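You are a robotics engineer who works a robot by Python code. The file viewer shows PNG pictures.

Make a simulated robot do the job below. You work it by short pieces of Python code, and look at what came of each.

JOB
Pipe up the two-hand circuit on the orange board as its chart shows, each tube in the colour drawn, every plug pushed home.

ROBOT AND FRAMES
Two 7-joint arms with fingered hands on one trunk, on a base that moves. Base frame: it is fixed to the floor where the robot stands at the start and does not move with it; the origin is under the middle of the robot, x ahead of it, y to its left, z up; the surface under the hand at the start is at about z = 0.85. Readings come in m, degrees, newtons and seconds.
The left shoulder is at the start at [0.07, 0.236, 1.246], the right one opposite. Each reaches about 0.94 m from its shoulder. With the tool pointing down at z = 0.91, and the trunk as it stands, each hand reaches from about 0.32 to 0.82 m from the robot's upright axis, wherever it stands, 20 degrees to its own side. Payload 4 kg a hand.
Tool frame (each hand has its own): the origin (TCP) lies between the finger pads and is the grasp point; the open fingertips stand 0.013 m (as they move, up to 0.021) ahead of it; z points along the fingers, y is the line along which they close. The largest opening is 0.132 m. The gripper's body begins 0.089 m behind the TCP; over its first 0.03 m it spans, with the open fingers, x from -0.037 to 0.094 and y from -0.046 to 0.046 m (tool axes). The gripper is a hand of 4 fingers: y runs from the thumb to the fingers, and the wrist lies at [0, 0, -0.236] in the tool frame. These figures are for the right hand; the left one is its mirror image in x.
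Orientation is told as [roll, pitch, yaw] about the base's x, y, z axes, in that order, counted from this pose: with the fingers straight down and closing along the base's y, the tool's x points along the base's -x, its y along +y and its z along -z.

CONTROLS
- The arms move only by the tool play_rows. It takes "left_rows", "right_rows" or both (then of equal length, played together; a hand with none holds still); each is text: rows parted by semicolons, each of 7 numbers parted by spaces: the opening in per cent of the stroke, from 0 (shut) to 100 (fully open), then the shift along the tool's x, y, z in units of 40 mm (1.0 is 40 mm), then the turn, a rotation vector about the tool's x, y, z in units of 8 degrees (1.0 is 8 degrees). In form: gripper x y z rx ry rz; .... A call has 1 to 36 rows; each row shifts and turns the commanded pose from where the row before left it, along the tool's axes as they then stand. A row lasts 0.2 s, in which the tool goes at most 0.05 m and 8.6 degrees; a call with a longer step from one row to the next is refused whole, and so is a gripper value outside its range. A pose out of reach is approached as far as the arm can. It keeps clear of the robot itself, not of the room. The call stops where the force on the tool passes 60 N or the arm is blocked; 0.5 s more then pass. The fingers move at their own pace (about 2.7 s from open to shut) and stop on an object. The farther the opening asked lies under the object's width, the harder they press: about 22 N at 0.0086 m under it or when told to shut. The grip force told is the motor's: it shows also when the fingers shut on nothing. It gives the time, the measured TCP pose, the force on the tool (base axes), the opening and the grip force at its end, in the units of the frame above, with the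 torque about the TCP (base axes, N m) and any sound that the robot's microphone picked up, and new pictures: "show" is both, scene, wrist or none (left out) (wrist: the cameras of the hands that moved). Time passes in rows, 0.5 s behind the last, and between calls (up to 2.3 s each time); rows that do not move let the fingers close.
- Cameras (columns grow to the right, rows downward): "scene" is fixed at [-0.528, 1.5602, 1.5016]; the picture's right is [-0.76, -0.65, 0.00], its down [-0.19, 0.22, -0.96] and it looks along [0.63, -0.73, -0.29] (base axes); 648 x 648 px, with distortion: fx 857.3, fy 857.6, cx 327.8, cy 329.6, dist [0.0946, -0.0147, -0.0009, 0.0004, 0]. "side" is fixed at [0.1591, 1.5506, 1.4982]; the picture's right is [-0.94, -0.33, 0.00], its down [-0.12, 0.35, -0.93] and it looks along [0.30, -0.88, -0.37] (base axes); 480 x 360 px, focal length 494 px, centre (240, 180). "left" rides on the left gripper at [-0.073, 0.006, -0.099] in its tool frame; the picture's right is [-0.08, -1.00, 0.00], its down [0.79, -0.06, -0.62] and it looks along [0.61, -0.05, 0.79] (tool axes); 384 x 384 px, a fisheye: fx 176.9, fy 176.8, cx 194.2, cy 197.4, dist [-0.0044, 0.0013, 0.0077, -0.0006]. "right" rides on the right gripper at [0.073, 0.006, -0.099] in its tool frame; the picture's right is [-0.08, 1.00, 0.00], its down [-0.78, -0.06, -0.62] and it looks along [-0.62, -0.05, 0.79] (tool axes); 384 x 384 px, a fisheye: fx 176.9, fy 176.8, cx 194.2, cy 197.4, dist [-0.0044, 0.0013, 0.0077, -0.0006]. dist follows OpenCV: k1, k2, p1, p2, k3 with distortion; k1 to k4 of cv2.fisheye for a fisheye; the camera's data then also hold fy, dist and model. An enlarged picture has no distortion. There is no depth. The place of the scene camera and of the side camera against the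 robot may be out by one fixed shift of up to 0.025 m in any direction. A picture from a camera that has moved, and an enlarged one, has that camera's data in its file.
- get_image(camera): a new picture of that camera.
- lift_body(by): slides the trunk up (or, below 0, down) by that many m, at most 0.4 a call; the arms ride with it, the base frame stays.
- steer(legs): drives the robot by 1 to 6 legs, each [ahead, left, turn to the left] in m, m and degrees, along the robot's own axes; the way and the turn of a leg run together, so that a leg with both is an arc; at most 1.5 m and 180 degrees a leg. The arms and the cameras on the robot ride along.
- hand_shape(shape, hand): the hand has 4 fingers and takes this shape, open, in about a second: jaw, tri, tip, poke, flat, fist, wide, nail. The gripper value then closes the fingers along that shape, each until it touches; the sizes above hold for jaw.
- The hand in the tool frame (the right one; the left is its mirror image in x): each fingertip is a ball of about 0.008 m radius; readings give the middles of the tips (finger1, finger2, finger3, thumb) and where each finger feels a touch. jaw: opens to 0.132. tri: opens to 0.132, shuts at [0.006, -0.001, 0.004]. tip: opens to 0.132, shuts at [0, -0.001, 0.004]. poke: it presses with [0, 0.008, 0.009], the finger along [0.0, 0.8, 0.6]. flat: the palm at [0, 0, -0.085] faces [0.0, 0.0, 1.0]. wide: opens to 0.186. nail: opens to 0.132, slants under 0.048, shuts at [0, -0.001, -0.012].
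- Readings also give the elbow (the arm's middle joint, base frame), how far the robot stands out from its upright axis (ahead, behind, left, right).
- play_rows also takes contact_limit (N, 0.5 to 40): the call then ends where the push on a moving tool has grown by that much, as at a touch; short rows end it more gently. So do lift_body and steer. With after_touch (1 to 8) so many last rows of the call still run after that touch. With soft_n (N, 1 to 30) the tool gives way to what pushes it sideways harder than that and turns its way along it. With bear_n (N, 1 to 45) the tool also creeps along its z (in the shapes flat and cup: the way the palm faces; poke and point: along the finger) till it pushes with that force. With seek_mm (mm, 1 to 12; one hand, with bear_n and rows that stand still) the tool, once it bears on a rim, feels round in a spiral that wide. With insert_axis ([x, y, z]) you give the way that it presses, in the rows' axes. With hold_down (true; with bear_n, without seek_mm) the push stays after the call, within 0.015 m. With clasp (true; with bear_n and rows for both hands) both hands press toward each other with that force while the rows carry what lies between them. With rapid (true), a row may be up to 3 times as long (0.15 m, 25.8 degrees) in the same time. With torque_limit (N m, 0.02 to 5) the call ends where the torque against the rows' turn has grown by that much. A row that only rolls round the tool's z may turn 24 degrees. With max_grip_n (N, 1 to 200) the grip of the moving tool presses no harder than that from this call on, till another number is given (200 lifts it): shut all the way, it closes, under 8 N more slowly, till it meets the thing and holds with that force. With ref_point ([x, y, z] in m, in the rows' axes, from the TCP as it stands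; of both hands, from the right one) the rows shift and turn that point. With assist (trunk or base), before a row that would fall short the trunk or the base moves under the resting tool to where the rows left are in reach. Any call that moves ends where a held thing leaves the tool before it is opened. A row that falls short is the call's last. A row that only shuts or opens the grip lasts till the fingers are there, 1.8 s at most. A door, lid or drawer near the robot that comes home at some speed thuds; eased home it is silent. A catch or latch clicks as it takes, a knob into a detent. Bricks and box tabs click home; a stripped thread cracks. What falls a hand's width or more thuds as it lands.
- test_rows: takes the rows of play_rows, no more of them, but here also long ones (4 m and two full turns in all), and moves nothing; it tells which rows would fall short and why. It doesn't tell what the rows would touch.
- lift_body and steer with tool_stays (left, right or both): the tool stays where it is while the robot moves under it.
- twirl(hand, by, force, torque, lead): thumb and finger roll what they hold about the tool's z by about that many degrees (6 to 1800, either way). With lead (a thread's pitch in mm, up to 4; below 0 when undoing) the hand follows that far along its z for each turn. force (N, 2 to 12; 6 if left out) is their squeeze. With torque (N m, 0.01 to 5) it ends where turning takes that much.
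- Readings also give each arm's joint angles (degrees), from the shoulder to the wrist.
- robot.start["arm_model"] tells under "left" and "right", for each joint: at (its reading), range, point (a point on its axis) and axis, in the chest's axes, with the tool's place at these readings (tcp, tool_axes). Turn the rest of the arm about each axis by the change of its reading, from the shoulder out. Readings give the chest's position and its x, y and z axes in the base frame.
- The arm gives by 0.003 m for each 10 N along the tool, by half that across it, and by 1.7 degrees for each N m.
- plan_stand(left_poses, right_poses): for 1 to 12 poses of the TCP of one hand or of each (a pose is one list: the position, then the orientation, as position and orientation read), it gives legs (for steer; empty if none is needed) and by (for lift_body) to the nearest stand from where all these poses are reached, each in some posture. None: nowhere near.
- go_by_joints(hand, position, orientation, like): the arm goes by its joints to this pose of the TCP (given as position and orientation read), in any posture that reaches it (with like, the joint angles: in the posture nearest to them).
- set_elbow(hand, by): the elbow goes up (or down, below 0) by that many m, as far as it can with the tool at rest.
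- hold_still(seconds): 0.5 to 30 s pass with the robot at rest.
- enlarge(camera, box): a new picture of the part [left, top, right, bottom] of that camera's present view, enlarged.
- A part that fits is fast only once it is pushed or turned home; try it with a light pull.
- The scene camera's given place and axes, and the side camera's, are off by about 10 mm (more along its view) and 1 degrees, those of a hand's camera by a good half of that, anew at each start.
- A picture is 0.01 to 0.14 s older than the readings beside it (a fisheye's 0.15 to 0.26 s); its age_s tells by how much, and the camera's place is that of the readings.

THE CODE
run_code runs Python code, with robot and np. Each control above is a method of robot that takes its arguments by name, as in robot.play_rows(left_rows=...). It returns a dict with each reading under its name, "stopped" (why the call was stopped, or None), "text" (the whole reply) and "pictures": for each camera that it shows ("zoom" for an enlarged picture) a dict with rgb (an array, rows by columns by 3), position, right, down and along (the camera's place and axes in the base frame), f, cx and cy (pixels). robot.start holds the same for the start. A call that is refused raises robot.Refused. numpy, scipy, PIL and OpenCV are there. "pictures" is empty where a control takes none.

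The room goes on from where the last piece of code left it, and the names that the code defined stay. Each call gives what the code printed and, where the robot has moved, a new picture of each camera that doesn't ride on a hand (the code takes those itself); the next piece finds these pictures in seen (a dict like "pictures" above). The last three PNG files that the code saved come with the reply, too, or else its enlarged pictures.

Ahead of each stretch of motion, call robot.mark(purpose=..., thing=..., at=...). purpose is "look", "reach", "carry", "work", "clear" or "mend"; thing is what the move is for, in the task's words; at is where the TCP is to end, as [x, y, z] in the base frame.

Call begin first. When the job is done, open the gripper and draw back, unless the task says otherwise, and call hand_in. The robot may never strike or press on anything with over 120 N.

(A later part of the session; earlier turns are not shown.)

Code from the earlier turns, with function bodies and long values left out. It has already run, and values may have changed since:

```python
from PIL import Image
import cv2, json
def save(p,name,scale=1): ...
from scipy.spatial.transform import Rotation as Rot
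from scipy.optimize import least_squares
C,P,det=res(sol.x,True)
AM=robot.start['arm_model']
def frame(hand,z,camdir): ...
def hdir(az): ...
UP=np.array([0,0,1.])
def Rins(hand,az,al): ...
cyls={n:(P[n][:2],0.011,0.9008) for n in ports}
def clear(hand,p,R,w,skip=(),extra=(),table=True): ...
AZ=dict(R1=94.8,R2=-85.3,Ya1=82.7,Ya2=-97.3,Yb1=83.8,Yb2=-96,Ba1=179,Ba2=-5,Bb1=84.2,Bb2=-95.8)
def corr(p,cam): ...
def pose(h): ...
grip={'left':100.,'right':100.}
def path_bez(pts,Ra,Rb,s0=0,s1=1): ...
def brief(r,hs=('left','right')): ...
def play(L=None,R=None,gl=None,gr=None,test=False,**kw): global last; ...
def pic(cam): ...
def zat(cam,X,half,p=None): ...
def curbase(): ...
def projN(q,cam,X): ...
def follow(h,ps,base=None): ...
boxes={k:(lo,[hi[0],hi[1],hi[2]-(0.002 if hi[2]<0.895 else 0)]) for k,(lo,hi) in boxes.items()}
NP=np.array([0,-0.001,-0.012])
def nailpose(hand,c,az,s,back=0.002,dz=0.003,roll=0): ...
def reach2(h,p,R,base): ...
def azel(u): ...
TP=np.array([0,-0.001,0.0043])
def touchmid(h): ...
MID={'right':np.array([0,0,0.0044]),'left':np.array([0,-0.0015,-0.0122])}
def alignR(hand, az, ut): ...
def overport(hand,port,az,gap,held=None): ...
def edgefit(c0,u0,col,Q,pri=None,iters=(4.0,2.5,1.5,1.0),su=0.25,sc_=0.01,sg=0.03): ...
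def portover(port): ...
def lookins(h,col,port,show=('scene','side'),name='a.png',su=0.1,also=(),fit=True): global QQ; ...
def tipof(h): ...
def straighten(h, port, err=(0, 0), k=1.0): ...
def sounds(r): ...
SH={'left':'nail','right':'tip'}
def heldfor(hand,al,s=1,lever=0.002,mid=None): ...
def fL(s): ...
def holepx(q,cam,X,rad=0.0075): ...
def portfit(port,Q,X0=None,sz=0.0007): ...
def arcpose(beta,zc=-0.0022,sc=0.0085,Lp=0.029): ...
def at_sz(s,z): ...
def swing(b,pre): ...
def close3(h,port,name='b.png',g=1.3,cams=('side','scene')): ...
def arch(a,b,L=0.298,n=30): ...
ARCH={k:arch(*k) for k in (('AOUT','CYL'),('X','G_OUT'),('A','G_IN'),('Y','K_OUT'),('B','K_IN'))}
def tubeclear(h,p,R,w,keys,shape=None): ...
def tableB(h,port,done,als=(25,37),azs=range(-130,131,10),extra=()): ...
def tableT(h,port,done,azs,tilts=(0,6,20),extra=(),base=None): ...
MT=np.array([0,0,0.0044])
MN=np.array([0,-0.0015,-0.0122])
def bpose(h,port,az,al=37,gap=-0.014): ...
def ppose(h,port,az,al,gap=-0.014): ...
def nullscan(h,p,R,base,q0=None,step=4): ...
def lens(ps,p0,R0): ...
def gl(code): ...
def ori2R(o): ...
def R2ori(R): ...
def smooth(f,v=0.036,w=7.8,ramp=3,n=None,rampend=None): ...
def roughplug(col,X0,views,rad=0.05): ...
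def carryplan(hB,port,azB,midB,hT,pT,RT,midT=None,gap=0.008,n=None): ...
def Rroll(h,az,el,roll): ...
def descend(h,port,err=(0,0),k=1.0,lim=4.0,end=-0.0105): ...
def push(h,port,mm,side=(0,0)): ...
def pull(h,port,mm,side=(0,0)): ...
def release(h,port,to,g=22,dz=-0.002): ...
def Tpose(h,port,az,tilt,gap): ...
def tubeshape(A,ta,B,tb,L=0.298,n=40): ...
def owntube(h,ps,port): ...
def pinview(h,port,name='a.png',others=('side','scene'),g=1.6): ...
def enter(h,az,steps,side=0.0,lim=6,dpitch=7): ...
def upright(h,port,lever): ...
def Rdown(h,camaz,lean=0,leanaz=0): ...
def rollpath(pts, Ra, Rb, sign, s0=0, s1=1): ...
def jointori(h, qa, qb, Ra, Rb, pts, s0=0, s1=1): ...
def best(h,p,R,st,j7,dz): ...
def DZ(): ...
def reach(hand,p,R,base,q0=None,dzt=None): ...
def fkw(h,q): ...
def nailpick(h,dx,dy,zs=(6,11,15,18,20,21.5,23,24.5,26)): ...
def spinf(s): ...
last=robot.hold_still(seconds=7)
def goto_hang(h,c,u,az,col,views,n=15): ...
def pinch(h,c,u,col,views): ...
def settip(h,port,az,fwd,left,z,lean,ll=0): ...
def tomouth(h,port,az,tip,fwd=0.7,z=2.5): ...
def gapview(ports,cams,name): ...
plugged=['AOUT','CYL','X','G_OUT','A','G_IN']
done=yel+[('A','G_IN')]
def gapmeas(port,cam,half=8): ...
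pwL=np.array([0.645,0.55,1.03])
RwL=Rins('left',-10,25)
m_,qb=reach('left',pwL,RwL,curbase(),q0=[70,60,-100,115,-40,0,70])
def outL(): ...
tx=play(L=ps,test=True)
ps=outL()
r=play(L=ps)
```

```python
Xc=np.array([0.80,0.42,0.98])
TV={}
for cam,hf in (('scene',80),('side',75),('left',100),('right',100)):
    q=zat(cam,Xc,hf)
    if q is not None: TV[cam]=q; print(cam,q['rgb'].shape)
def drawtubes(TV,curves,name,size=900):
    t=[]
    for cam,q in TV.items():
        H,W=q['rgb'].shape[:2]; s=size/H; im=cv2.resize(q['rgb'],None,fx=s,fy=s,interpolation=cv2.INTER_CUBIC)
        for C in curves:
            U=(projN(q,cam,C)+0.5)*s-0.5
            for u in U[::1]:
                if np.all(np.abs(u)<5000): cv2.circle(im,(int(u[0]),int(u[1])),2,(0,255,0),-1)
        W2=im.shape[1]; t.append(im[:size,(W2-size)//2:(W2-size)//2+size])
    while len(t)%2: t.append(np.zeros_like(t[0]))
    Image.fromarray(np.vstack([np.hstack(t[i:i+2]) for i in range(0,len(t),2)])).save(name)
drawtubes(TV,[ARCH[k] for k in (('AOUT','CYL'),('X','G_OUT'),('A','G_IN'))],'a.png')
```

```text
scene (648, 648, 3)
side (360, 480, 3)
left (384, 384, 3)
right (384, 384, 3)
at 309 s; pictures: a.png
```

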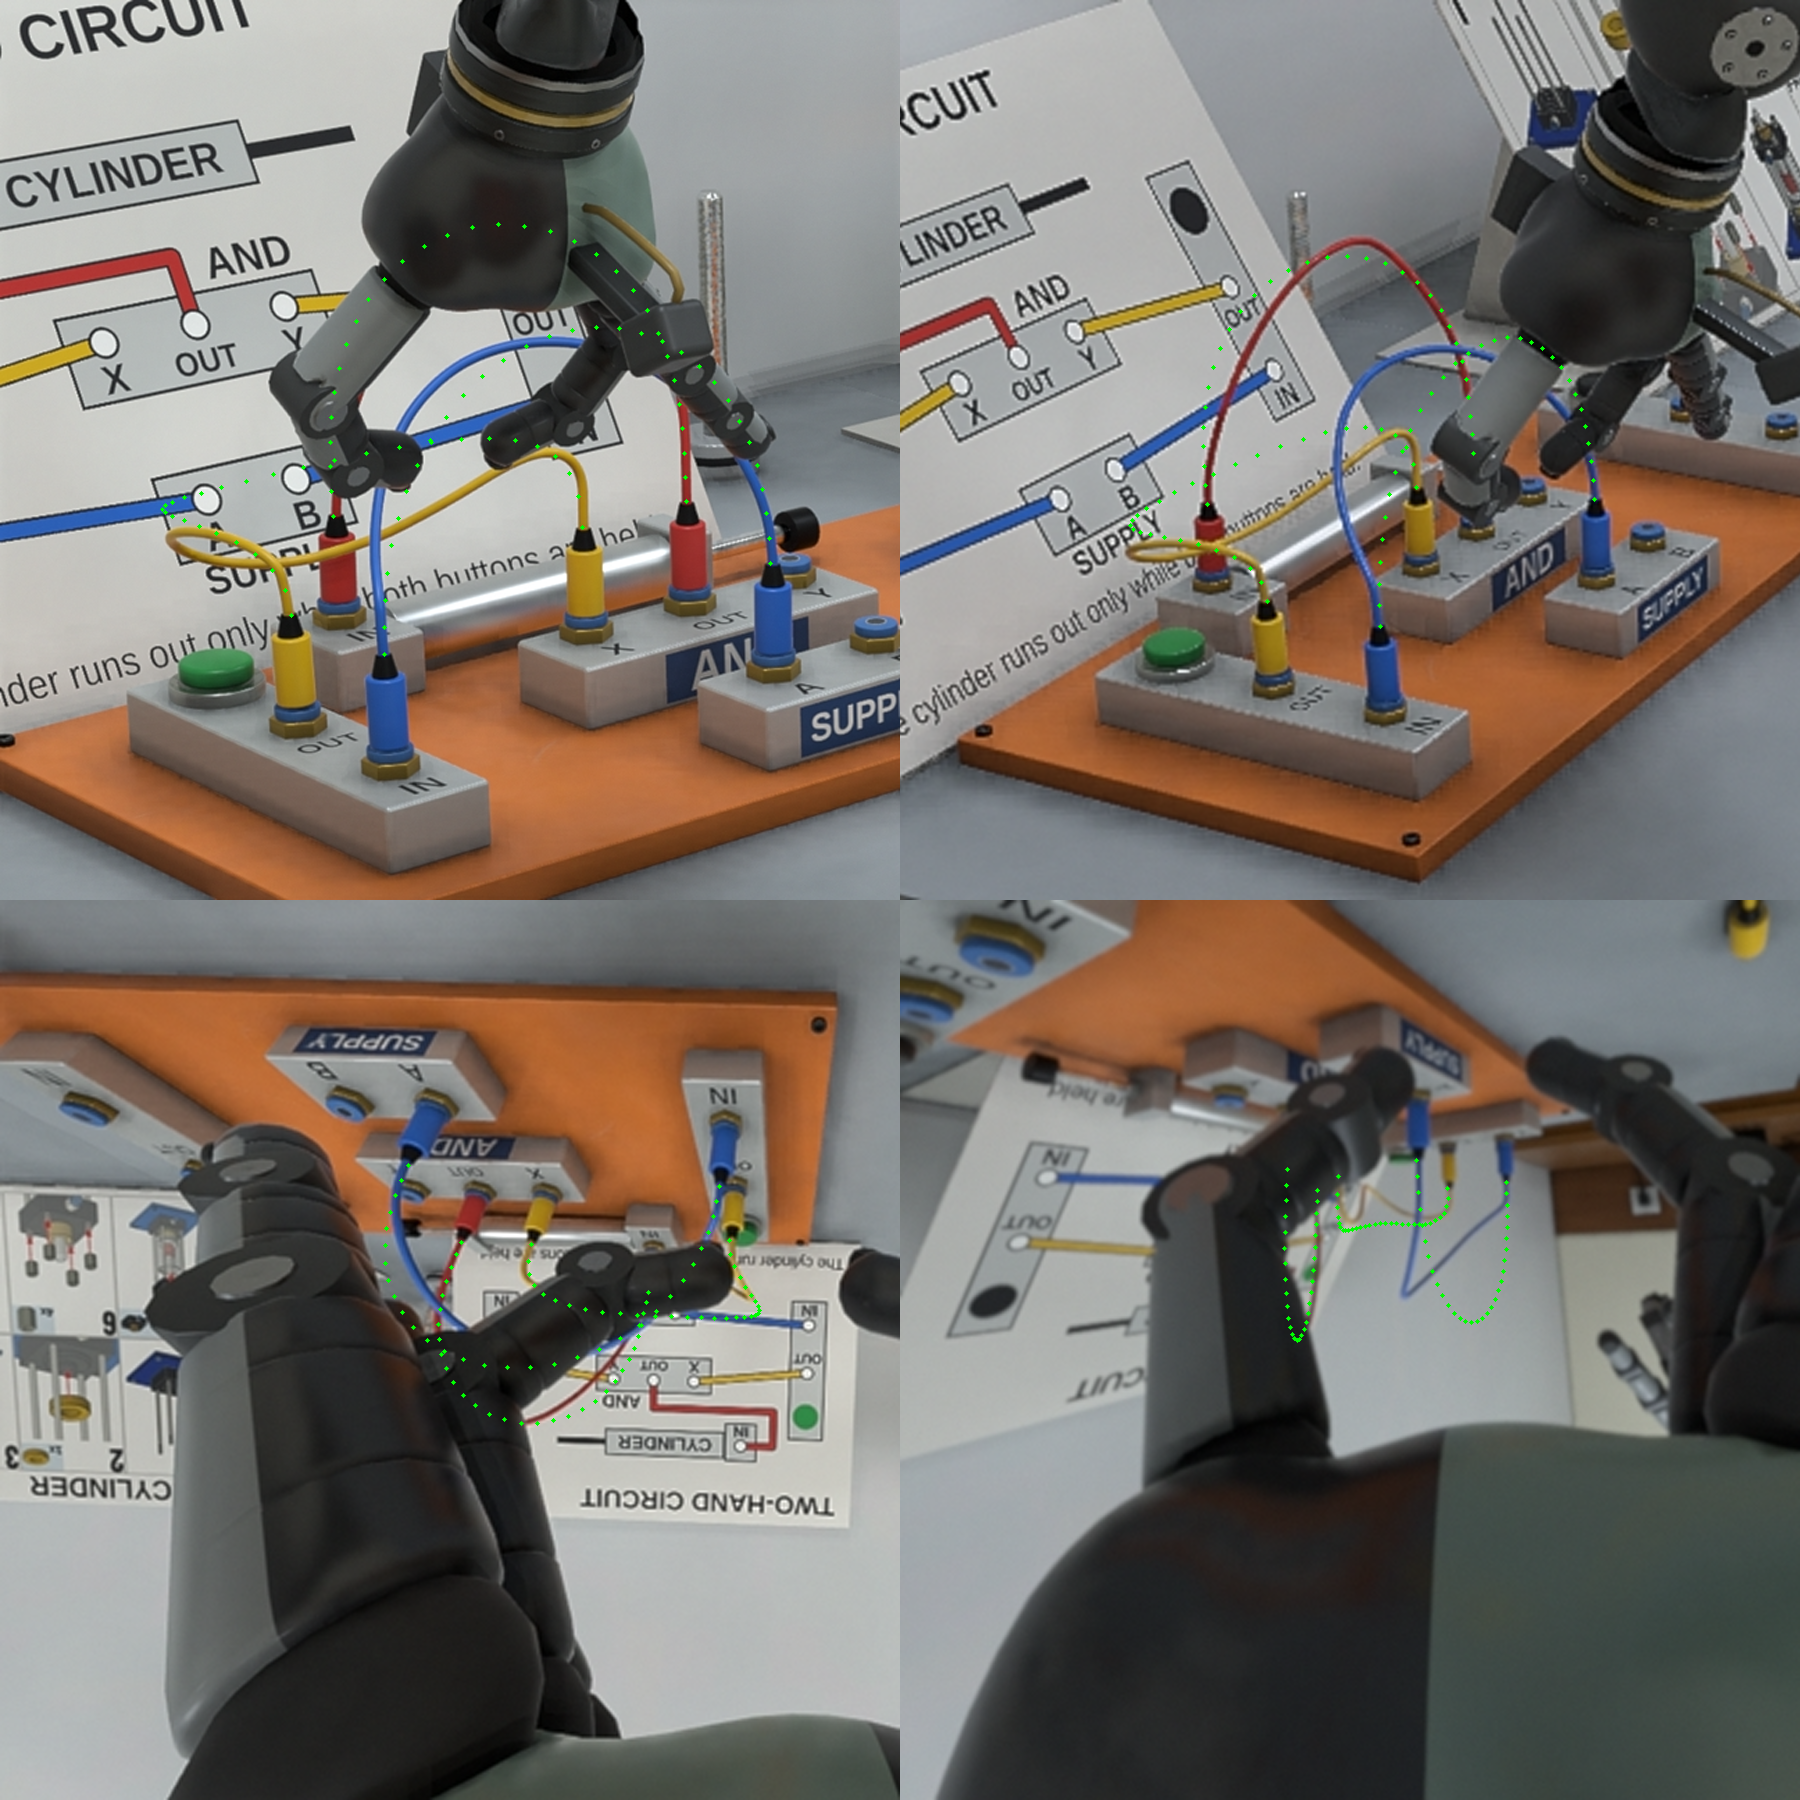

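```python
from scipy.interpolate import BSpline
def tile2q(q,pts,size=900):
    H,W=q['rgb'].shape[:2]; s=size/H; off=(round(W*s)-size)//2; U=np.array(pts,float); U[:,0]+=off; return (U+0.5)/s-0.5
def fittube(key,obs,TV,nc=10,L=0.298,init=None):
    A=P[key[0]]+UP*0.034; Bp=P[key[1]]+UP*0.034; kn=np.r_[[0]*3,np.linspace(0,1,nc-2),[1]*3]
    Bm=BSpline.design_matrix(np.linspace(0,1,160),kn,3).toarray()
    C0=ARCH[key] if init is None else init
    if np.linalg.norm(C0[0]-A)>np.linalg.norm(C0[-1]-A): C0=C0[::-1]
    d=np.r_[0,np.cumsum(np.linalg.norm(np.diff(C0,axis=0),axis=1))]; C0=np.stack([np.interp(np.linspace(0,d[-1],160),d,C0[:,i]) for i in range(3)],1)
    c0=np.linalg.lstsq(Bm,C0,rcond=None)[0]
    def cur(x):
        c=np.vstack([A,A+UP*x[0],x[2:].reshape(-1,3),Bp+UP*x[1],Bp]); return Bm@c,c
    def res(x):
        C,c=cur(x); r=[]
        for cam,pts in obs.items():
            q=TV[cam]; U=projN(q,cam,C); O=tile2q(q,pts); sc=np.linalg.norm(corr(q,cam)[0]-C.mean(0))/q['f']
            a=U[:-1]; e=np.diff(U,axis=0); t=np.clip(((O[:,None]-a)*e).sum(2)/((e*e).sum(1)+1e-9),0,1); D=np.linalg.norm(O[:,None]-a-t[...,None]*e,axis=2); r.append(D.min(1)*sc/0.001)
        sl=np.linalg.norm(np.diff(C,axis=0),axis=1); r.append((sl-L/159)/0.0012); r.append([(sl.sum()-L)/0.004]); r.append(np.diff(C,2,axis=0).ravel()/0.0005)
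        return np.concatenate(r)
    s=least_squares(res,np.r_[0.014,0.014,c0[2:-2].ravel()],x_scale=0.01); C=cur(s.x)[0]; n=sum(len(v) for v in obs.values())
    print(key,'rms mm %.1f len %.3f'%(np.sqrt(np.mean(s.fun[:n]**2)),np.linalg.norm(np.diff(C,axis=0),axis=1).sum())); return C[::3]
ob={('A','G_IN'):{'scene':[(381,630),(376,560),(378,490),(393,425),(430,380),(480,352),(540,342),(580,344),(748,470),(766,510),(773,550)],
  'side':[(479,615),(465,570),(445,510),(438,450),(448,395),(480,365),(530,351),(595,358),(675,405),(694,470)],
  'left':[(404,272),(396,310),(407,365),(435,405),(455,422),(640,425),(610,445),(715,310)],
  'right':[(518,280),(514,330),(507,385),(512,394),(540,365),(575,335),(600,312),(606,290)]},
 ('X','G_OUT'):{'scene':[(288,605),(278,570),(240,545),(195,532),(170,538),(185,553),(240,563),(310,561),(380,540),(450,502),(510,463),(550,452),(577,468),(583,510)],
  'side':[(364,588),(345,562),(300,548),(255,543),(229,551),(260,558),(330,544),(400,508),(460,462),(495,434),(512,440),(516,475)],
  'left':[(530,348),(526,370),(532,383),(733,345),(745,385),(755,400),(735,392)],
  'right':[(548,292),(540,312),(520,322),(490,310),(467,288),(458,300),(448,318),(441,305)]},
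 ('AOUT','CYL'):{'scene':[(336,500),(358,400),(685,480),(682,410)],
  'side':[(308,490),(318,420),(345,350),(385,285),(425,250),(460,240),(500,258),(535,305),(560,360),(568,390)],
  'left':[(458,345),(443,390),(438,425),(530,520),(570,503),(605,470),(625,440)],
  'right':[(415,360),(405,400)]}}
REAL={k:fittube(k,o,TV) for k,o in ob.items()}
drawtubes(TV,list(REAL.values()),'a.png')
for k,C in REAL.items(): print(k,C[::4].round(3).tolist())
```

```text
('A', 'G_IN') rms mm 1.2 len 0.301
('X', 'G_OUT') rms mm 1.6 len 0.300
('AOUT', 'CYL') rms mm 0.6 len 0.296
('A', 'G_IN') [[0.714, 0.34, 0.935], [0.716, 0.341, 0.958], [0.722, 0.345, 0.979], [0.734, 0.353, 0.996], [0.746, 0.365, 1.009], [0.755, 0.382, 1.019], [0.767, 0.399, 1.024], [0.783, 0.414, 1.021], [0.79, 0.432, 1.013], [0.786, 0.453, 1.003], [0.776, 0.472, 0.991], [0.764, 0.487, 0.977], [0.752, 0.497, 0.962], [0.743, 0.502, 0.942]]
('X', 'G_OUT') [[0.802, 0.355, 0.935], [0.8, 0.359, 0.959], [0.802, 0.371, 0.968], [0.815, 0.387, 0.96], [0.831, 0.406, 0.945], [0.843, 0.426, 0.936], [0.853, 0.446, 0.934], [0.862, 0.467, 0.941], [0.866, 0.491, 0.952], [0.864, 0.513, 0.962], [0.855, 0.517, 0.961], [0.84, 0.505, 0.954], [0.819, 0.497, 0.953], [0.803, 0.496, 0.943]]
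('AOUT', 'CYL') [[0.796, 0.305, 0.935], [0.796, 0.305, 0.957], [0.8, 0.304, 0.979], [0.808, 0.304, 1.001], [0.818, 0.307, 1.021], [0.827, 0.316, 1.04], [0.838, 0.33, 1.05], [0.85, 0.349, 1.047], [0.859, 0.368, 1.037], [0.865, 0.383, 1.022], [0.871, 0.393, 1.003], [0.878, 0.399, 0.983], [0.883, 0.404, 0.962], [0.886, 0.407, 0.941]]
at 309 s; pictures: a.png
```

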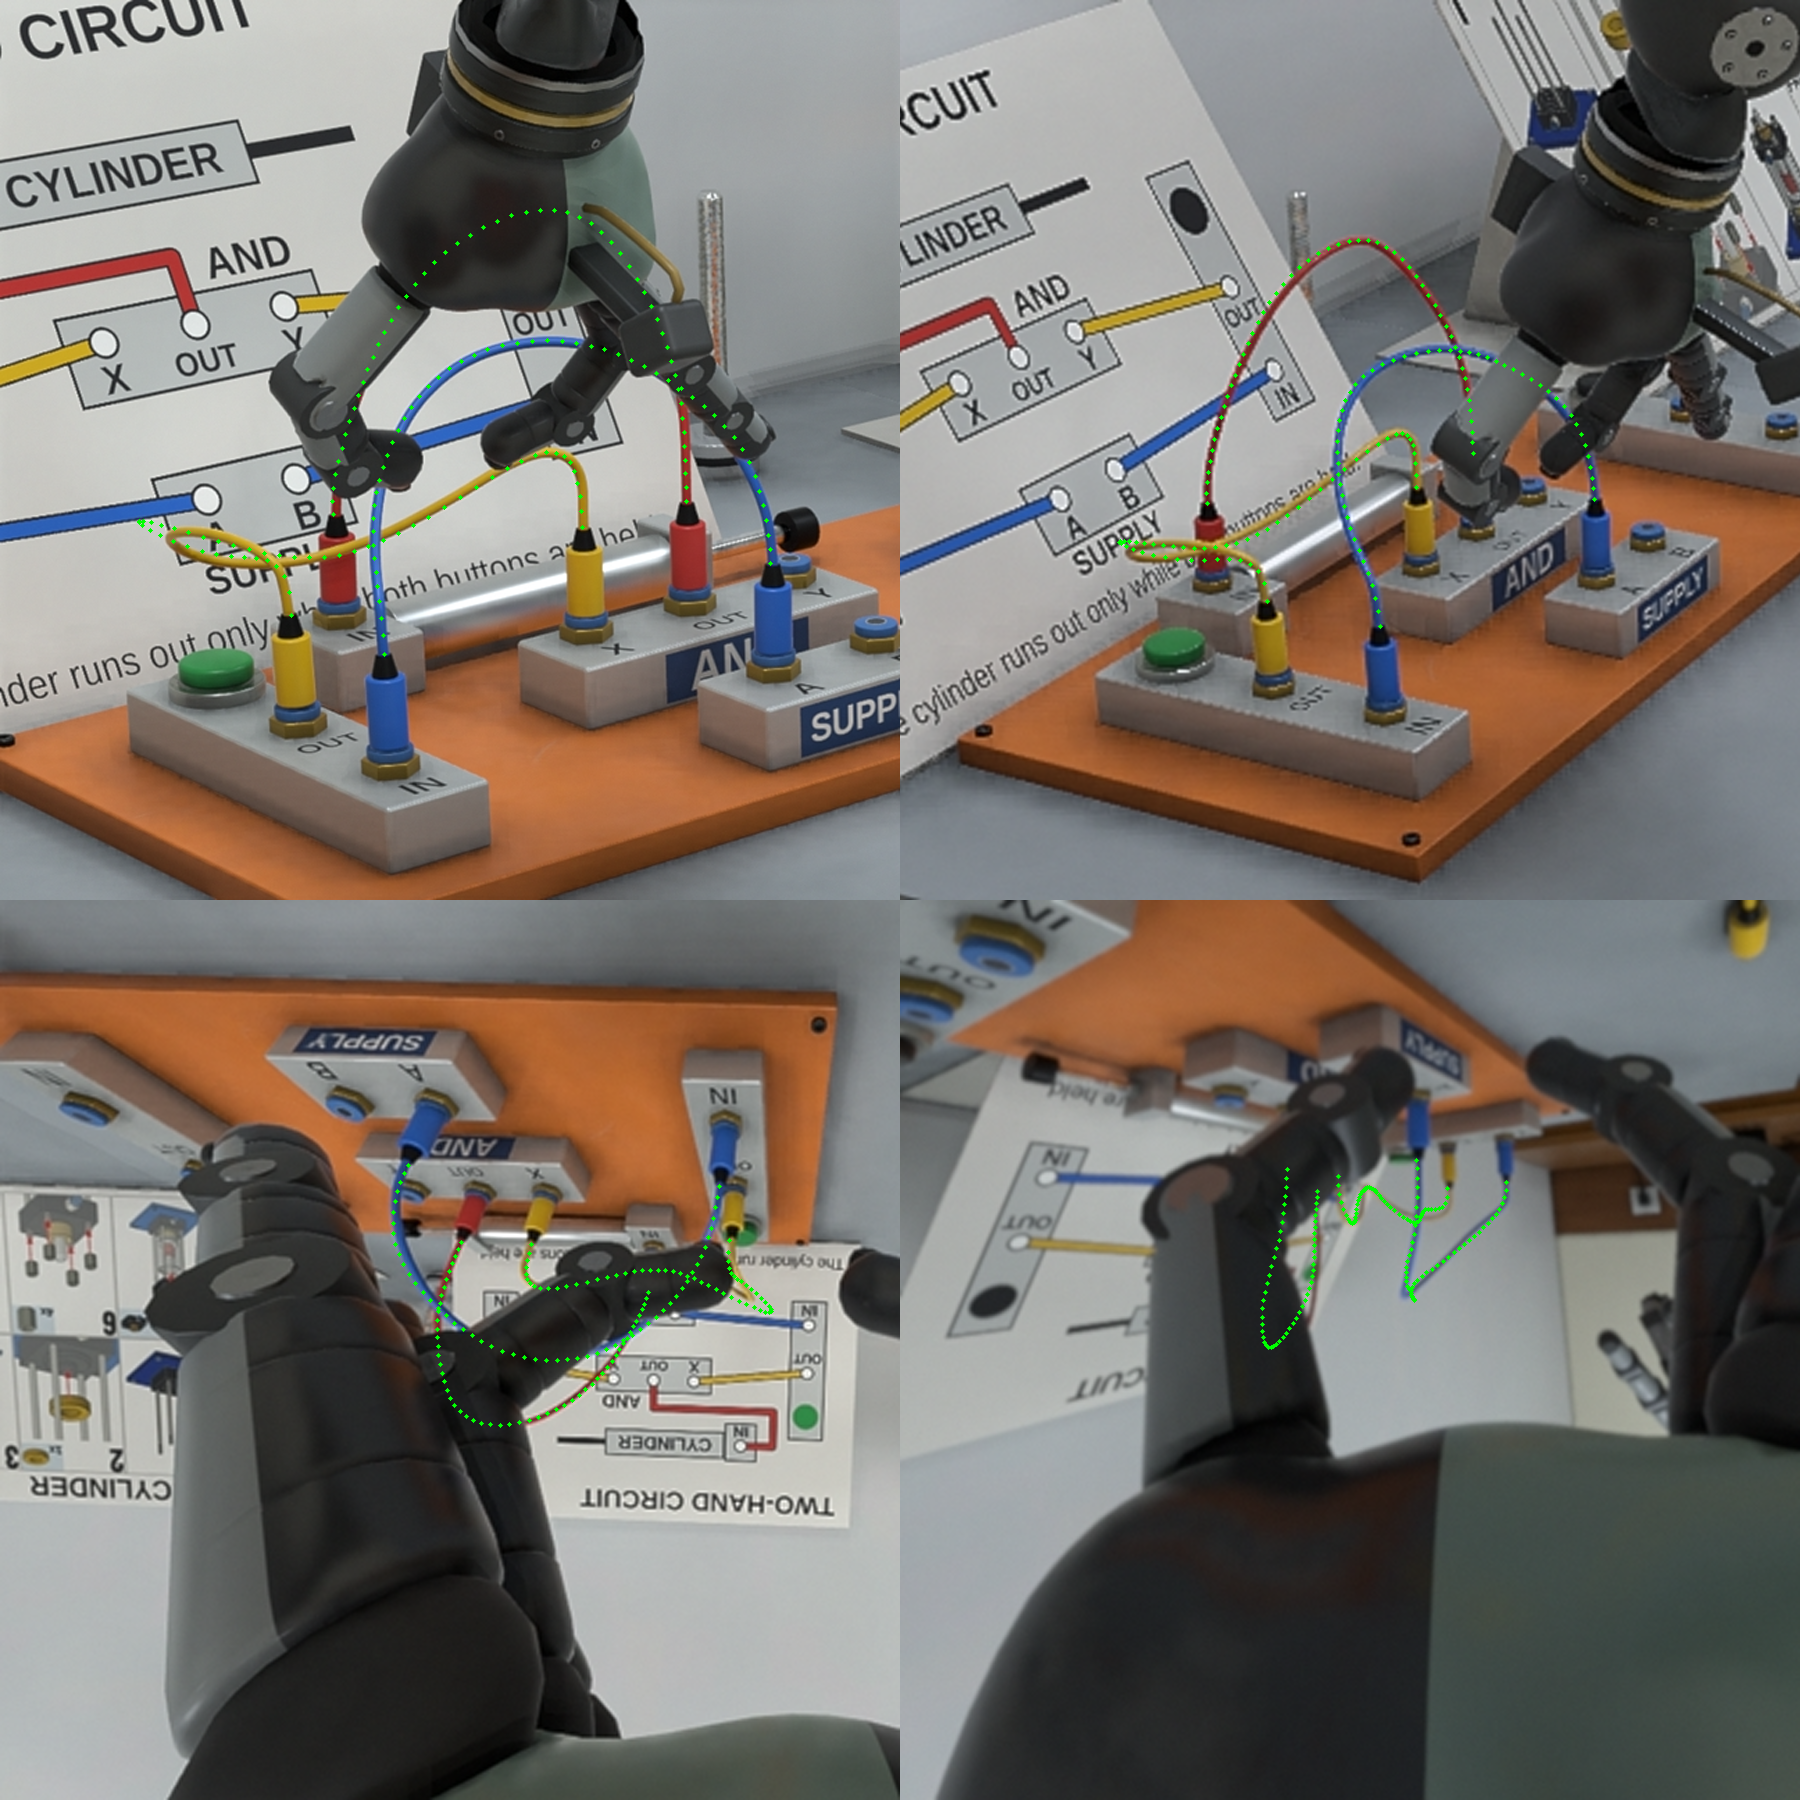

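```python
for k,C in REAL.items(): ARCH[k]=C
done=[('AOUT','CYL'),('X','G_OUT'),('A','G_IN')]
ARCH[('X','G_OUTs')]=REAL[('X','G_OUT')][:-5]
keys=[('AOUT','CYL'),('X','G_OUTs'),('A','G_IN')]
plugged.remove('G_OUT'); oldSH=dict(SH); res_=[]
for shape,mid in (('nail',MN),('tip',MT)):
    SH['left']=shape
    for az in range(-180,180,10):
        for el in (10,20,30,40,50,60,70,80,89):
            for up in (1,-1):
                z=np.cos(np.radians(el))*hdir(az)-np.sin(np.radians(el))*UP
                for ro in (-12,0,12):
                    R=frame('left',z,up*UP)@Rot.from_euler('z',ro,degrees=True).as_matrix(); p=P['G_OUT']+UP*0.020-R@mid
                    c=min(clear('left',p,R,w,skip=('G_OUT',))[0] for w in (0.012,0.024)); t=tubeclear('left',p,R,0.024,keys)
                    if c[0]>6 and t[0]>-3: res_.append((min(c[0],t[0]+6),shape,az,el,up,ro,c,t,p,R))
SH.update(oldSH); plugged.append('G_OUT')
res_.sort(key=lambda a:-a[0]); print(len(res_))
for o in res_[:45]: print(o[1:8],reach2('left',o[8],o[9],curbase()))
```

```text
502
('tip', -180, 70, -1, -12, (np.float64(23.1), 'G', 'tip'), (19, 'X48', 'act')) (13, array([  54.,    3.,   -6.,   22.,   61., -101.,   49.]))
('tip', 170, 70, -1, -12, (np.float64(23.1), 'G', 'tip'), (18, 'X39', 'idle')) (12, array([  52.,    3.,  -11.,   24.,   60., -103.,   42.]))
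('tip', -180, 70, -1, 0, (np.float64(24.3), 'G', 'tip'), (17, 'X39', 'idle')) (10, array([  51.,    4.,   -8.,   26.,   58., -104.,   40.]))
('tip', -170, 70, -1, 0, (np.float64(24.3), 'G', 'tip'), (17, 'X48', 'act')) (11, array([  52.,    4.,   -4.,   25.,   60., -103.,   46.]))
('tip', -160, 80, -1, 12, (np.float64(23.5), 'G', 'tip'), (17, 'A36', 'palm')) (20, array([  82.,   29., -120.,   53.,  -63.,   23., -134.]))
('tip', -170, 70, -1, 12, (np.float64(22.9), 'G', 'tip'), (17, 'X39', 'idle')) (9, array([ 58.,  14.,  12.,  12., -65., -92., 145.]))
('tip', -170, 60, -1, 0, (np.float64(24.3), 'G', 'tip'), (16, 'X38', 'idle')) (8, array([  59.,    9.,   10.,   10.,    0., -100.,   98.]))
('tip', -170, 70, -1, -12, (np.float64(23.1), 'G', 'tip'), (16, 'X48', 'act')) (13, array([  54.,    4.,   -2.,   22.,   62., -101.,   56.]))
('tip', -170, 80, -1, -12, (np.float64(23.8), 'G', 'tip'), (16, 'X48', 'act')) (20, array([  84.,   27., -126.,   53.,  -61.,   26., -117.]))
('nail', -170, 70, -1, 0, (np.float64(23.2), 'G', 'tip'), (15, 'X39', 'idle')) (14, array([  51.,    4.,   -1.,   25.,   59., -100.,   47.]))
('nail', -160, 70, -1, 12, (np.float64(21.8), 'G', 'tip'), (15, 'X38', 'palm')) (12, array([  49.,    5.,    1.,   29.,   58., -102.,   44.]))
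('nail', -150, 70, -1, 12, (np.float64(21.7), 'G', 'tip'), (15, 'X39', 'palm')) (11, array([  47.,    5.,    4.,   32.,   60., -104.,   51.]))
('tip', -170, 80, -1, 0, (np.float64(24.2), 'G', 'tip'), (15, 'A35', 'palm')) (19, array([  82.,   27., -121.,   51.,  -65.,   23., -132.]))
('tip', -170, 80, -1, 12, (np.float64(23.6), 'G', 'tip'), (15, 'A36', 'palm')) (21, array([  83.,   27., -124.,   53.,  -62.,   25., -142.]))
('tip', -160, 70, -1, 12, (np.float64(22.9), 'G', 'tip'), (15, 'X48', 'act')) (8, array([  49.,    6.,   -2.,   31.,   58., -106.,   45.]))
('tip', -160, 80, -1, 0, (np.float64(24.2), 'G', 'tip'), (15, 'X48', 'act')) (21, array([  84.,   28., -125.,   54.,  -60.,   25., -119.]))
('tip', -150, 80, -1, 12, (np.float64(23.5), 'G', 'tip'), (15, 'X48', 'act')) (22, array([  84.,   30., -124.,   56.,  -59.,   25., -121.]))
('tip', 0, 40, 1, 12, (np.float64(21.0), 'G', 'tip'), (19, 'A44', 'palm')) (41, array([  1.,  42., -34., 103.,  11., -48., 129.]))
('tip', 0, 50, 1, 12, (np.float64(21.7), 'G', 'tip'), (15, 'A43', 'act')) (41, array([ -0.,  32., -16., 102., -13., -57., 130.]))
('tip', -160, 60, -1, 0, (np.float64(24.3), 'G', 'tip'), (14, 'X48', 'act')) (12, array([  56.,    8.,   12.,   16.,   16., -102.,   92.]))
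('tip', -160, 60, -1, 12, (np.float64(22.2), 'G', 'tip'), (14, 'X48', 'act')) (12, array([  56.,    8.,   12.,   17.,   15., -103.,   80.]))
('tip', -160, 70, -1, 0, (np.float64(24.3), 'G', 'tip'), (14, 'X48', 'act')) (11, array([  51.,    5.,   -1.,   27.,   62., -104.,   53.]))
('tip', -10, 40, 1, 0, (np.float64(22.6), 'plugG_IN', 'act'), (14, 'A46', 'act')) (41, array([ -9.,  27.,  -8., 102.,  -9., -40., 123.]))
('tip', 0, 40, 1, 0, (np.float64(19.6), 'plugG_IN', 'idle'), (19, 'A44', 'act')) (41, array([ -8.,  22., -11., 103.,   7., -46., 116.]))
('tip', -180, 60, -1, -12, (np.float64(22.4), 'G', 'tip'), (13, 'X23', 'act')) (8, array([  60.,    8.,    5.,   10.,    0., -100.,  103.]))
('tip', -180, 80, -1, -12, (np.float64(23.8), 'G', 'tip'), (13, 'A35', 'palm')) (17, array([  82.,   26., -121.,   50.,  -66.,   22., -130.]))
('tip', -180, 80, -1, 0, (np.float64(24.2), 'G', 'tip'), (13, 'A36', 'palm')) (20, array([  83.,   25., -124.,   51.,  -64.,   24., -140.]))
('tip', -160, 70, -1, -12, (np.float64(23.1), 'G', 'tip'), (13, 'X27', 'act')) (14, array([  54.,    4.,    1.,   22.,   65., -101.,   62.]))
('tip', -160, 80, -1, -12, (np.float64(23.8), 'G', 'tip'), (13, 'X48', 'act')) (21, array([  83.,   28., -123.,   54.,  -62.,   24., -109.]))
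('tip', -150, 70, -1, 12, (np.float64(22.9), 'G', 'tip'), (13, 'X48', 'act')) (10, array([  81.,   19., -137.,   35.,  -59.,   51., -127.]))
('tip', -150, 80, -1, 0, (np.float64(24.2), 'G', 'tip'), (13, 'X48', 'act')) (23, array([  83.,   30., -122.,   55.,  -61.,   23., -110.]))
('tip', 0, 30, 1, 12, (np.float64(18.3), 'plugG_IN', 'palm'), (19, 'A50', 'act')) (44, array([  3.,  44., -46.,  99.,  31., -38., 123.]))
('tip', -10, 30, -1, 0, (np.float64(18.1), 'plugG_IN', 'act'), (18, 'A44', 'idle')) (45, array([ 40.,  58., -98.,  98.,  34., -36., -17.]))
('tip', 0, 40, -1, 12, (np.float64(18.1), 'AND', 'idle'), (18, 'A41', 'idle')) (41, array([ 37.,  58., -84., 103.,  13., -51., -18.]))
('nail', -180, 70, -1, -12, (np.float64(22.4), 'G', 'tip'), (12, 'X20', 'act')) (15, array([ 52.,   3.,  -4.,  23.,  59., -99.,  51.]))
('nail', -160, 70, -1, 0, (np.float64(23.2), 'G', 'tip'), (12, 'X23', 'act')) (14, array([  51.,    4.,    2.,   26.,   61., -101.,   53.]))
('nail', -140, 70, -1, 12, (np.float64(21.7), 'G', 'tip'), (12, 'X25', 'act')) (20, array([  78.,   24., -127.,   37.,  -61.,   43., -121.]))
('tip', -150, 70, -1, 0, (np.float64(24.3), 'G', 'tip'), (12, 'X48', 'act')) (11, array([  80.,   19., -136.,   33.,  -60.,   51., -117.]))
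('tip', -140, 80, -1, 12, (np.float64(23.5), 'G', 'tip'), (12, 'X48', 'act')) (24, array([  83.,   32., -121.,   58.,  -59.,   22., -112.]))
('tip', -10, 40, -1, 0, (np.float64(22.1), 'plugG_IN', 'idle'), (12, 'A41', 'idle')) (41, array([ 45.,  61., -94., 102.,  11., -40.,  -5.]))
('tip', 10, 50, 1, 12, (np.float64(21.7), 'G', 'tip'), (12, 'A38', 'palm')) (42, array([ -1.,  21., -16., 102.,  12., -63., 108.]))
('tip', -10, 30, 1, -12, (np.float64(17.9), 'plugG_IN', 'palm'), (15, 'A47', 'act')) (44, array([-13.,  22.,  -6., 100.,  -1., -26., 126.]))
('tip', -10, 30, -1, -12, (np.float64(17.9), 'plugG_IN', 'palm'), (12, 'A41', 'idle')) (45, array([ 38.,  59., -95.,  98.,  34., -36.,  -6.]))
('tip', -10, 40, -1, 12, (np.float64(17.7), 'plugG_IN', 'idle'), (17, 'A48', 'act')) (41, array([ 47.,  61., -97., 102.,  12., -40., -16.]))
('tip', 10, 40, 1, 12, (np.float64(17.7), 'plugG_IN', 'idle'), (14, 'A48', 'act')) (43, array([ -4.,  23., -22., 101.,  28., -51., 102.]))
at 309 s; pictures: none, as the robot has not moved
```

```python
plugged.remove('G_OUT'); oldSH=dict(SH); SH['left']='tip'; res_=[]
for az in (-20,-15,-10,-5,0,5):
    for el in (32,36,40,45,50):
        for ro in (0,5,10):
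            z=np.cos(np.radians(el))*hdir(az)-np.sin(np.radians(el))*UP
            R=frame('left',z,-UP)@Rot.from_euler('z',ro,degrees=True).as_matrix(); p=P['G_OUT']+UP*0.019-R@MT
            for ae in (20,30,40):
              for aa in (-20,-10,0):
                a=np.cos(np.radians(ae))*hdir(aa)-np.sin(np.radians(ae))*UP
                c=min(clear('left',p-a*d,R,w,skip=('G_OUT',))[0] for d,w in ((0,0.012),(0,0.03),(0.015,0.034),(0.03,0.04),(0.045,0.04),(0.06,0.04),(0.075,0.04),(0.09,0.04)))
                t=min(tubeclear('left',p-a*d,R,w,keys) for d,w in ((0,0.012),(0,0.03),(0.015,0.034),(0.03,0.04),(0.045,0.04),(0.06,0.04),(0.075,0.04),(0.09,0.04)))
                res_.append((min(c[0],t[0]+2),az,el,ro,ae,aa,c,t))
SH.update(oldSH); plugged.append('G_OUT')
res_.sort(key=lambda a:-a[0])
for o in res_[:12]: print(o)
for o in [o for o in res_ if o[3]==0][:8]: print(o)
pp,Rp=nailpose('right',P['Ya2'],AZ['Ya2'],-1,back=0.002,roll=0.8); print(pp,Rp.round(2),reach2('right',pp+UP*0.022,Rp,curbase()),nullscan('right',pp+UP*0.022,Rp,curbase()))
print(pose('right')[1].round(2))
```

```text
(17, -10, 32, 5, 40, 0, (np.float64(17.2), 'plugG_IN', 'act'), (15, 'A48', 'tip'))
(17, -10, 36, 5, 40, 0, (np.float64(18.8), 'plugG_IN', 'idle'), (15, 'A48', 'tip'))
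(17, -10, 36, 10, 40, 0, (np.float64(17.7), 'plugG_IN', 'idle'), (15, 'A48', 'tip'))
(17, -10, 40, 10, 40, 0, (np.float64(18.1), 'plugG_IN', 'idle'), (15, 'A48', 'act'))
(17, -5, 36, 10, 40, 0, (np.float64(19.7), 'plugG_IN', 'palm'), (15, 'A48', 'tip'))
(17, -5, 40, 10, 40, 0, (np.float64(19.8), 'plugG_IN', 'tip'), (15, 'A48', 'tip'))
(16, -10, 32, 0, 40, 0, (np.float64(16.9), 'plugG_IN', 'tip'), (14, 'A49', 'tip'))
(16, -10, 36, 0, 40, 0, (np.float64(17.0), 'plugG_IN', 'tip'), (14, 'A43', 'idle'))
(16, -10, 40, 5, 40, 0, (np.float64(18.9), 'plugG_IN', 'tip'), (14, 'A42', 'idle'))
(np.float64(16.0), -5, 32, 0, 40, 0, (np.float64(16.0), 'plugG_IN', 'tip'), (14, 'A49', 'tip'))
(16, -5, 32, 5, 40, 0, (np.float64(17.7), 'AND', 'idle'), (14, 'A49', 'tip'))
(16, -5, 32, 10, 40, 0, (np.float64(18.0), 'plugG_IN', 'palm'), (14, 'A49', 'tip'))
(16, -10, 32, 0, 40, 0, (np.float64(16.9), 'plugG_IN', 'tip'), (14, 'A49', 'tip'))
(16, -10, 36, 0, 40, 0, (np.float64(17.0), 'plugG_IN', 'tip'), (14, 'A43', 'idle'))
(np.float64(16.0), -5, 32, 0, 40, 0, (np.float64(16.0), 'plugG_IN', 'tip'), (14, 'A49', 'tip'))
(16, -5, 36, 0, 40, 0, (np.float64(16.1), 'plugG_IN', 'tip'), (14, 'A49', 'tip'))
(np.float64(15.0), -15, 32, 0, 40, 0, (np.float64(15.0), 'plugG_IN', 'act'), (13, 'A49', 'act'))
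(14, -15, 36, 0, 40, 0, (np.float64(16.7), 'plugG_IN', 'idle'), (12, 'A48', 'act'))
(13, -15, 40, 0, 40, 0, (np.float64(17.7), 'plugG_IN', 'idle'), (11, 'A42', 'idle'))
(13, -10, 40, 0, 40, 0, (np.float64(17.0), 'plugG_IN', 'tip'), (11, 'A42', 'idle'))
[ 0.4772 -0.0011  0.8487] [[ 0.13  0.99  0.01]
 [ 0.99 -0.13 -0.  ]
 [-0.    0.01 -1.  ]] (17, array([-19.,   0.,  -1., 116.,  -1., -97.,  -1.])) none
[[-0.42 -0.85  0.32]
 [-0.67  0.53  0.51]
 [-0.6  -0.   -0.8 ]]
at 309 s; pictures: none, as the robot has not moved
```

```python
def Gpose(az=-10,el=36,ro=3,h=0.019):
    z=np.cos(np.radians(el))*hdir(az)-np.sin(np.radians(el))*UP
    R=frame('left',z,-UP)@Rot.from_euler('z',ro,degrees=True).as_matrix(); return P['G_OUT']+UP*h-R@MT,R
pg,Rg=Gpose(); ag=np.cos(np.radians(40))*hdir(0)-np.sin(np.radians(40))*UP
pl0,Rl0=pose('left'); pr0,Rr0=pose('right')
fL=path_bez([pl0,pg-ag*0.13,pg-ag*0.09,pg-ag*0.022],Rl0,Rg,0,0.55)
ppre=pp+UP*0.022
for sg in (1,-1):
    fR,ro=rollpath([pr0,pr0+np.array([-0.03,-0.06,0.04]),ppre+UP*0.09,ppre],Rr0,Rp,sg,0,0.9)
    ps=smooth(fR,ramp=2,rampend=4); print(sg,ro,len(ps),follow('right',ps),play(R=ps,test=True)[:300])
print(AM['right']['range'])
```

```text
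1 154.88918401364484 25 ([28, 26, 24, 23, 22, 22, 21, 21, 20, 20, 20, 20, 20, 20, 20, 19, 18, 17, 16, 15, 14, 13, 14, 15, 15], array([ 51.,  51., -90., 112., -68., -34., 142.])) every row is in reach
right fingertips at the last pose, as now bent (base frame): [[0.58, 0.01, 0.883], [0.501, -0.003, 0.867], [0.576, -0.036, 0.885], [0.454, 0.003, 0.867]]
-1 -205.11081598635516 31 ([28, 26, 25, 24, 23, 22, 22, 21, 21, 21, 20, 20, 20, 20, 20, 20, 20, 20, 20, 20, 18, 12, 5, -7, -23, -49, -95, -140, -170, -181, -185], array([  98.,   25., -146.,  117.,  -26.,  -15., -171.])) right hand would fall short: row 26, 27, 28, 29 (row 26: joint 3, 7 at its end (1 is at the shoulder); short by 0.007 m and 5.0 degrees; another posture of the arm reaches the last pose; with assist the robot looks for a place from which the rows are in reach)
right fingertips at the last pose, as n
[[-66.0, 170.0], [-23.0, 147.0], [-147.0, 147.0], [2.0, 144.0], [-84.0, 84.0], [-115.0, 115.0], [-172.0, 172.0]]
at 309 s; pictures: scene, side
```

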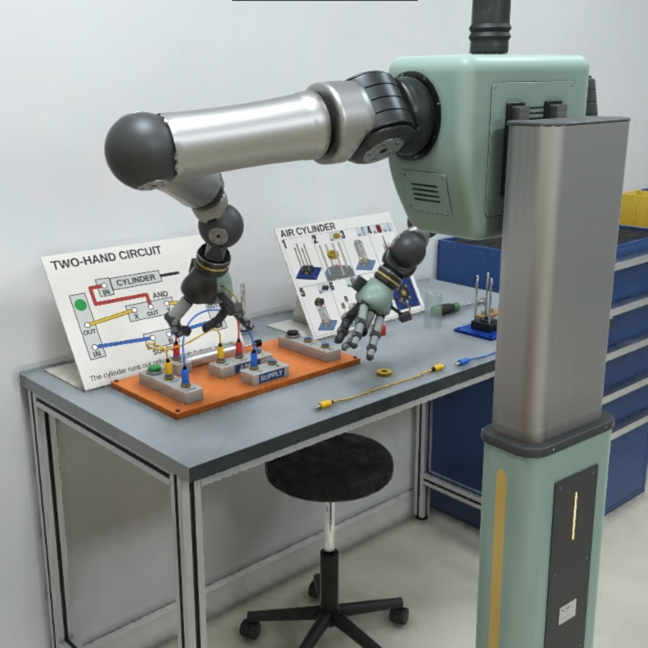

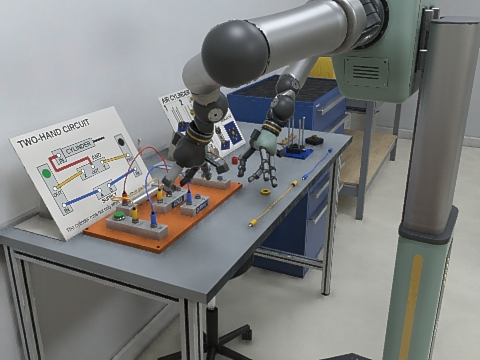

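```python
tableB('left','Y',done,als=(25,37,45),azs=range(-10,50,5))
tableT('right','K_OUT',done,range(20,75,6),tilts=(0,6,12),extra=('Y',))
tableB('left','B',done+[('Y','K_OUT')],als=(25,37,45),azs=range(-20,50,5))
tableT('right','K_IN',done+[('Y','K_OUT')],range(0,75,6),tilts=(0,6,12),extra=('B',))
```

```text
left Y -10 [(25, -4.9, 'plugAOUT', 'act', (-1, 'AOUT3', 'act')), (37, -1.7, 'plugAOUT', 'act', (4, 'AOUT1', 'act')), (45, 0.7, 'plugAOUT', 'act', (7, 'AOUT0', 'act'))]
left Y -5 [(25, -2.1, 'plugAOUT', 'act', (3, 'AOUT3', 'act')), (37, 1.7, 'plugAOUT', 'act', (8, 'AOUT1', 'act')), (45, 3.5, 'plugAOUT', 'act', (10, 'AOUT0', 'act'))]
left Y 0 [(25, 1.0, 'plugAOUT', 'act', (7, 'AOUT1', 'act')), (37, 4.8, 'plugAOUT', 'act', (11, 'AOUT0', 'act')), (45, 6.3, 'plugAOUT', 'act', (13, 'AOUT0', 'act'))]
left Y 5 [(25, 4.3, 'plugAOUT', 'act', (10, 'AOUT1', 'act')), (37, 7.5, 'plugAOUT', 'act', (14, 'AOUT0', 'act')), (45, 9.2, 'plugAOUT', 'act', (16, 'AOUT0', 'act'))]
left Y 10 [(25, 7.3, 'plugAOUT', 'act', (13, 'AOUT0', 'act')), (37, 10.3, 'plugAOUT', 'act', (16, 'AOUT0', 'act')), (45, 12.1, 'plugAOUT', 'act', (18, 'AOUT0', 'act'))]
left Y 15 [(25, 10.0, 'plugAOUT', 'act', (16, 'AOUT0', 'act')), (37, 13.2, 'plugAOUT', 'act', (19, 'AOUT0', 'act')), (45, 14.4, 'plugAOUT', 'tip', (21, 'AOUT0', 'act'))]
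left Y 20 [(25, 12.7, 'plugAOUT', 'act', (19, 'AOUT0', 'act')), (37, 13.2, 'black', 'idle', (22, 'AOUT0', 'act')), (45, 11.9, 'black', 'idle', (24, 'AOUT0', 'act'))]
left Y 25 [(25, 14.2, 'black', 'idle', (22, 'AOUT0', 'act')), (37, 11.0, 'black', 'idle', (25, 'AOUT0', 'act')), (45, 9.8, 'black', 'idle', (27, 'AOUT0', 'act'))]
left Y 30 [(25, 14.7, 'black', 'idle', (24, 'AOUT0', 'act')), (37, 11.6, 'black', 'idle', (28, 'AOUT0', 'act')), (45, 10.6, 'black', 'idle', (29, 'AOUT0', 'tip'))]
left Y 35 [(25, 17.7, 'black', 'idle', (27, 'AOUT0', 'act')), (37, 14.9, 'black', 'idle', (30, 'AOUT0', 'tip')), (45, 14.2, 'black', 'idle', (30, 'AOUT0', 'tip'))]
left Y 40 [(25, 19.2, 'AND', 'tip', (30, 'AOUT0', 'act')), (37, 19.2, 'AND', 'tip', (32, 'AOUT0', 'tip')), (45, 17.2, 'CYLb', 'idle', (32, 'AOUT0', 'tip'))]
left Y 45 [(25, 19.2, 'AND', 'tip', (33, 'AOUT0', 'act')), (37, 17.5, 'CYLb', 'idle', (33, 'AOUT0', 'tip')), (45, 14.0, 'CYLb', 'idle', (34, 'AOUT0', 'tip'))]
right K_OUT 20 [(0, -11.4, 'K', 'palm', 153), (6, -1.7, 'K', 'palm', 153), (12, 8.0, 'K', 'palm', 153)] (44, array([  9.,  22., -46.,  74.,  13.,  13., 117.]))
right K_OUT 26 [(0, -10.1, 'K', 'palm', 157), (6, -1.0, 'K', 'palm', 157), (12, 8.6, 'K', 'palm', 157)] (46, array([ 10.,  23., -45.,  73.,   6.,  17., 117.]))
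right K_OUT 32 [(0, -6.0, 'board', 'back', 162), (6, 4.0, 'K', 'palm', 161), (12, 10.9, 'K_IN', 'act', 161)] (47, array([ 13.,  25., -45.,  70.,  -1.,  21., 116.]))
right K_OUT 38 [(0, -0.7, 'board', 'back', 166), (6, 6.2, 'K_IN', 'act', 166), (12, 9.6, 'K_IN', 'act', 166)] (48, array([ 16.,  26., -45.,  67.,  -8.,  26., 116.]))
right K_OUT 44 [(0, 2.4, 'K_IN', 'act', 171), (6, 6.1, 'K_IN', 'act', 170), (12, 8.7, 'K_IN', 'act', 170)] (49, array([ 20.,  26., -46.,  62., -15.,  32., 114.]))
right K_OUT 50 [(0, 2.4, 'K_IN', 'act', 174), (6, 5.6, 'K_IN', 'act', 174), (12, 8.1, 'K_IN', 'act', 174)] (48, array([ 25.,  26., -49.,  56., -21.,  38., 112.]))
right K_OUT 56 [(0, 2.4, 'K_IN', 'act', 176), (6, 5.6, 'K_IN', 'act', 176), (12, 8.0, 'K_IN', 'act', 176)] (46, array([ 31.,  25., -53.,  48., -28.,  45., 109.]))
right K_OUT 62 [(0, 2.8, 'K_IN', 'act', 178), (6, 5.6, 'K_IN', 'act', 178), (12, 7.5, 'K_IN', 'act', 178)] (35, array([ 38.,  22., -61.,  38., -32.,  54., 107.]))
right K_OUT 68 [(0, 3.3, 'K', 'idle', 181), (6, 4.3, 'K', 'idle', 181), (12, 5.8, 'K', 'idle', 180)] (23, array([ 45.,  17., -75.,  26., -27.,  66., 112.]))
right K_OUT 74 [(0, -1.0, 'K', 'idle', 183), (6, 2.0, 'K', 'idle', 183), (12, 3.3, 'K', 'idle', 183)] (-2, array([ 47.,   9., -90.,  10.,  -0.,  80., 137.]))
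left B -10 [(25, -4.9, 'plugA', 'act', (0, 'A3', 'act')), (37, -1.8, 'plugA', 'act', (4, 'A1', 'act')), (45, 0.6, 'plugA', 'act', (7, 'A0', 'act'))]
left B -5 [(25, -2.1, 'plugA', 'act', (4, 'A1', 'act')), (37, 1.7, 'plugA', 'act', (8, 'A1', 'act')), (45, 3.5, 'plugA', 'act', (10, 'A0', 'act'))]
left B 0 [(25, 1.0, 'plugA', 'act', (7, 'A1', 'act')), (37, 4.7, 'plugA', 'act', (11, 'A0', 'act')), (45, 6.2, 'plugA', 'act', (13, 'A0', 'act'))]
left B 5 [(25, 4.2, 'plugA', 'act', (10, 'A1', 'act')), (37, 7.4, 'plugA', 'act', (14, 'A0', 'act')), (45, 9.1, 'plugA', 'act', (15, 'A0', 'act'))]
left B 10 [(25, 7.2, 'plugA', 'act', (13, 'A0', 'act')), (37, 10.2, 'plugA', 'act', (16, 'A0', 'act')), (45, 12.1, 'plugA', 'act', (18, 'A0', 'act'))]
left B 15 [(25, 9.9, 'plugA', 'act', (16, 'A0', 'act')), (37, 13.1, 'plugA', 'act', (19, 'A0', 'act')), (45, 14.3, 'plugA', 'tip', (21, 'A0', 'act'))]
left B 20 [(25, 12.6, 'plugA', 'act', (19, 'A0', 'act')), (37, 15.4, 'plugA', 'tip', (22, 'A0', 'act')), (45, 15.5, 'plugA', 'tip', (24, 'A0', 'act'))]
left B 25 [(25, 15.4, 'plugA', 'act', (21, 'A0', 'act')), (37, 16.8, 'plugA', 'tip', (25, 'A0', 'act')), (45, 17.0, 'plugA', 'tip', (27, 'A0', 'act'))]
left B 30 [(25, 18.2, 'plugA', 'tip', (24, 'A0', 'act')), (37, 18.4, 'plugA', 'tip', (28, 'A0', 'act')), (45, 18.5, 'plugA', 'tip', (29, 'A0', 'tip'))]
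left B 35 [(25, 19.3, 'SUP', 'tip', (27, 'Y2', 'idle')), (37, 19.3, 'SUP', 'tip', (30, 'A0', 'tip')), (45, 19.2, 'SUP', 'tip', (30, 'A0', 'tip'))]
left B 40 [(25, 17.0, 'plugY', 'idle', (19, 'Y2', 'idle')), (37, 19.3, 'SUP', 'tip', (27, 'Y1', 'idle')), (45, 19.2, 'SUP', 'tip', (30, 'Y1', 'idle'))]
left B 45 [(25, 9.6, 'plugY', 'idle', (12, 'Y2', 'idle')), (37, 13.5, 'plugY', 'idle', (20, 'Y1', 'idle')), (45, 16.6, 'plugY', 'idle', (22, 'Y1', 'idle'))]
right K_IN 0 [(0, -1.4, 'ring', 'back', 55), (6, 7.4, 'ring', 'back', 55), (12, 19.3, 'K', 'tip', 55)] (38, array([ -0.,  16., -53.,  81.,  42.,   4., 112.]))
right K_IN 6 [(0, -3.5, 'ring', 'back', 53), (6, 6.4, 'ring', 'back', 53), (12, 19.0, 'ring', 'back', 53)] (42, array([  0.,  20., -52.,  83.,  36.,   5., 113.]))
right K_IN 12 [(0, -0.9, 'ring', 'back', 51), (6, 7.6, 'ring', 'back', 51), (12, 19.3, 'K', 'act', 51)] (45, array([  1.,  23., -51.,  83.,  29.,   8., 115.]))
right K_IN 18 [(0, 4.0, 'table', 'back', 49), (6, 12.4, 'ring', 'back', 49), (12, 18.7, 'K', 'act', 49)] (48, array([  2.,  26., -50.,  84.,  22.,  11., 116.]))
right K_IN 24 [(0, 4.0, 'table', 'back', 47), (6, 14.8, 'table', 'back', 46), (12, 18.4, 'K', 'act', 46)] (51, array([  3.,  28., -49.,  83.,  15.,  14., 117.]))
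right K_IN 30 [(0, 4.0, 'table', 'back', 44), (6, 14.6, 'board', 'back', 44), (12, 18.4, 'K', 'act', 44)] (52, array([  5.,  30., -48.,  81.,   8.,  18., 117.]))
right K_IN 36 [(0, 2.5, 'board', 'back', 42), (6, 12.2, 'board', 'back', 42), (12, 18.6, 'K', 'act', 42)] (54, array([  7.,  31., -47.,  79.,   1.,  22., 117.]))
right K_IN 42 [(0, 3.8, 'board', 'back', 39), (6, 13.1, 'board', 'back', 38), (12, 18.8, 'K', 'act', 38)] (55, array([ 11.,  32., -47.,  76.,  -6.,  27., 116.]))
right K_IN 48 [(0, 4.0, 'table', 'back', 34), (6, 14.8, 'table', 'back', 34), (12, 19.0, 'K', 'act', 33)] (55, array([ 14.,  32., -48.,  72., -13.,  32., 115.]))
right K_IN 54 [(0, 4.0, 'table', 'back', 30), (6, 14.8, 'table', 'back', 29), (12, 18.7, 'K', 'act', 29)] (55, array([ 19.,  32., -50.,  67., -20.,  37., 112.]))
right K_IN 60 [(0, 4.0, 'table', 'back', 25), (6, 13.6, 'K', 'idle', 25), (12, 14.5, 'plugK_OUT', 'act', 24)] (54, array([ 25.,  31., -54.,  61., -27.,  43., 110.]))
right K_IN 66 [(0, 2.1, 'K', 'idle', 21), (6, 4.2, 'K', 'idle', 21), (12, 6.5, 'K', 'idle', 20)] (51, array([ 31.,  30., -59.,  54., -33.,  50., 106.]))
right K_IN 72 [(0, -3.7, 'K', 'idle', 17), (6, -3.2, 'K', 'idle', 17), (12, -1.7, 'K', 'idle', 16)] (42, array([ 38.,  27., -67.,  44., -37.,  58., 103.]))
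at 309 s; pictures: none, as the robot has not moved
```

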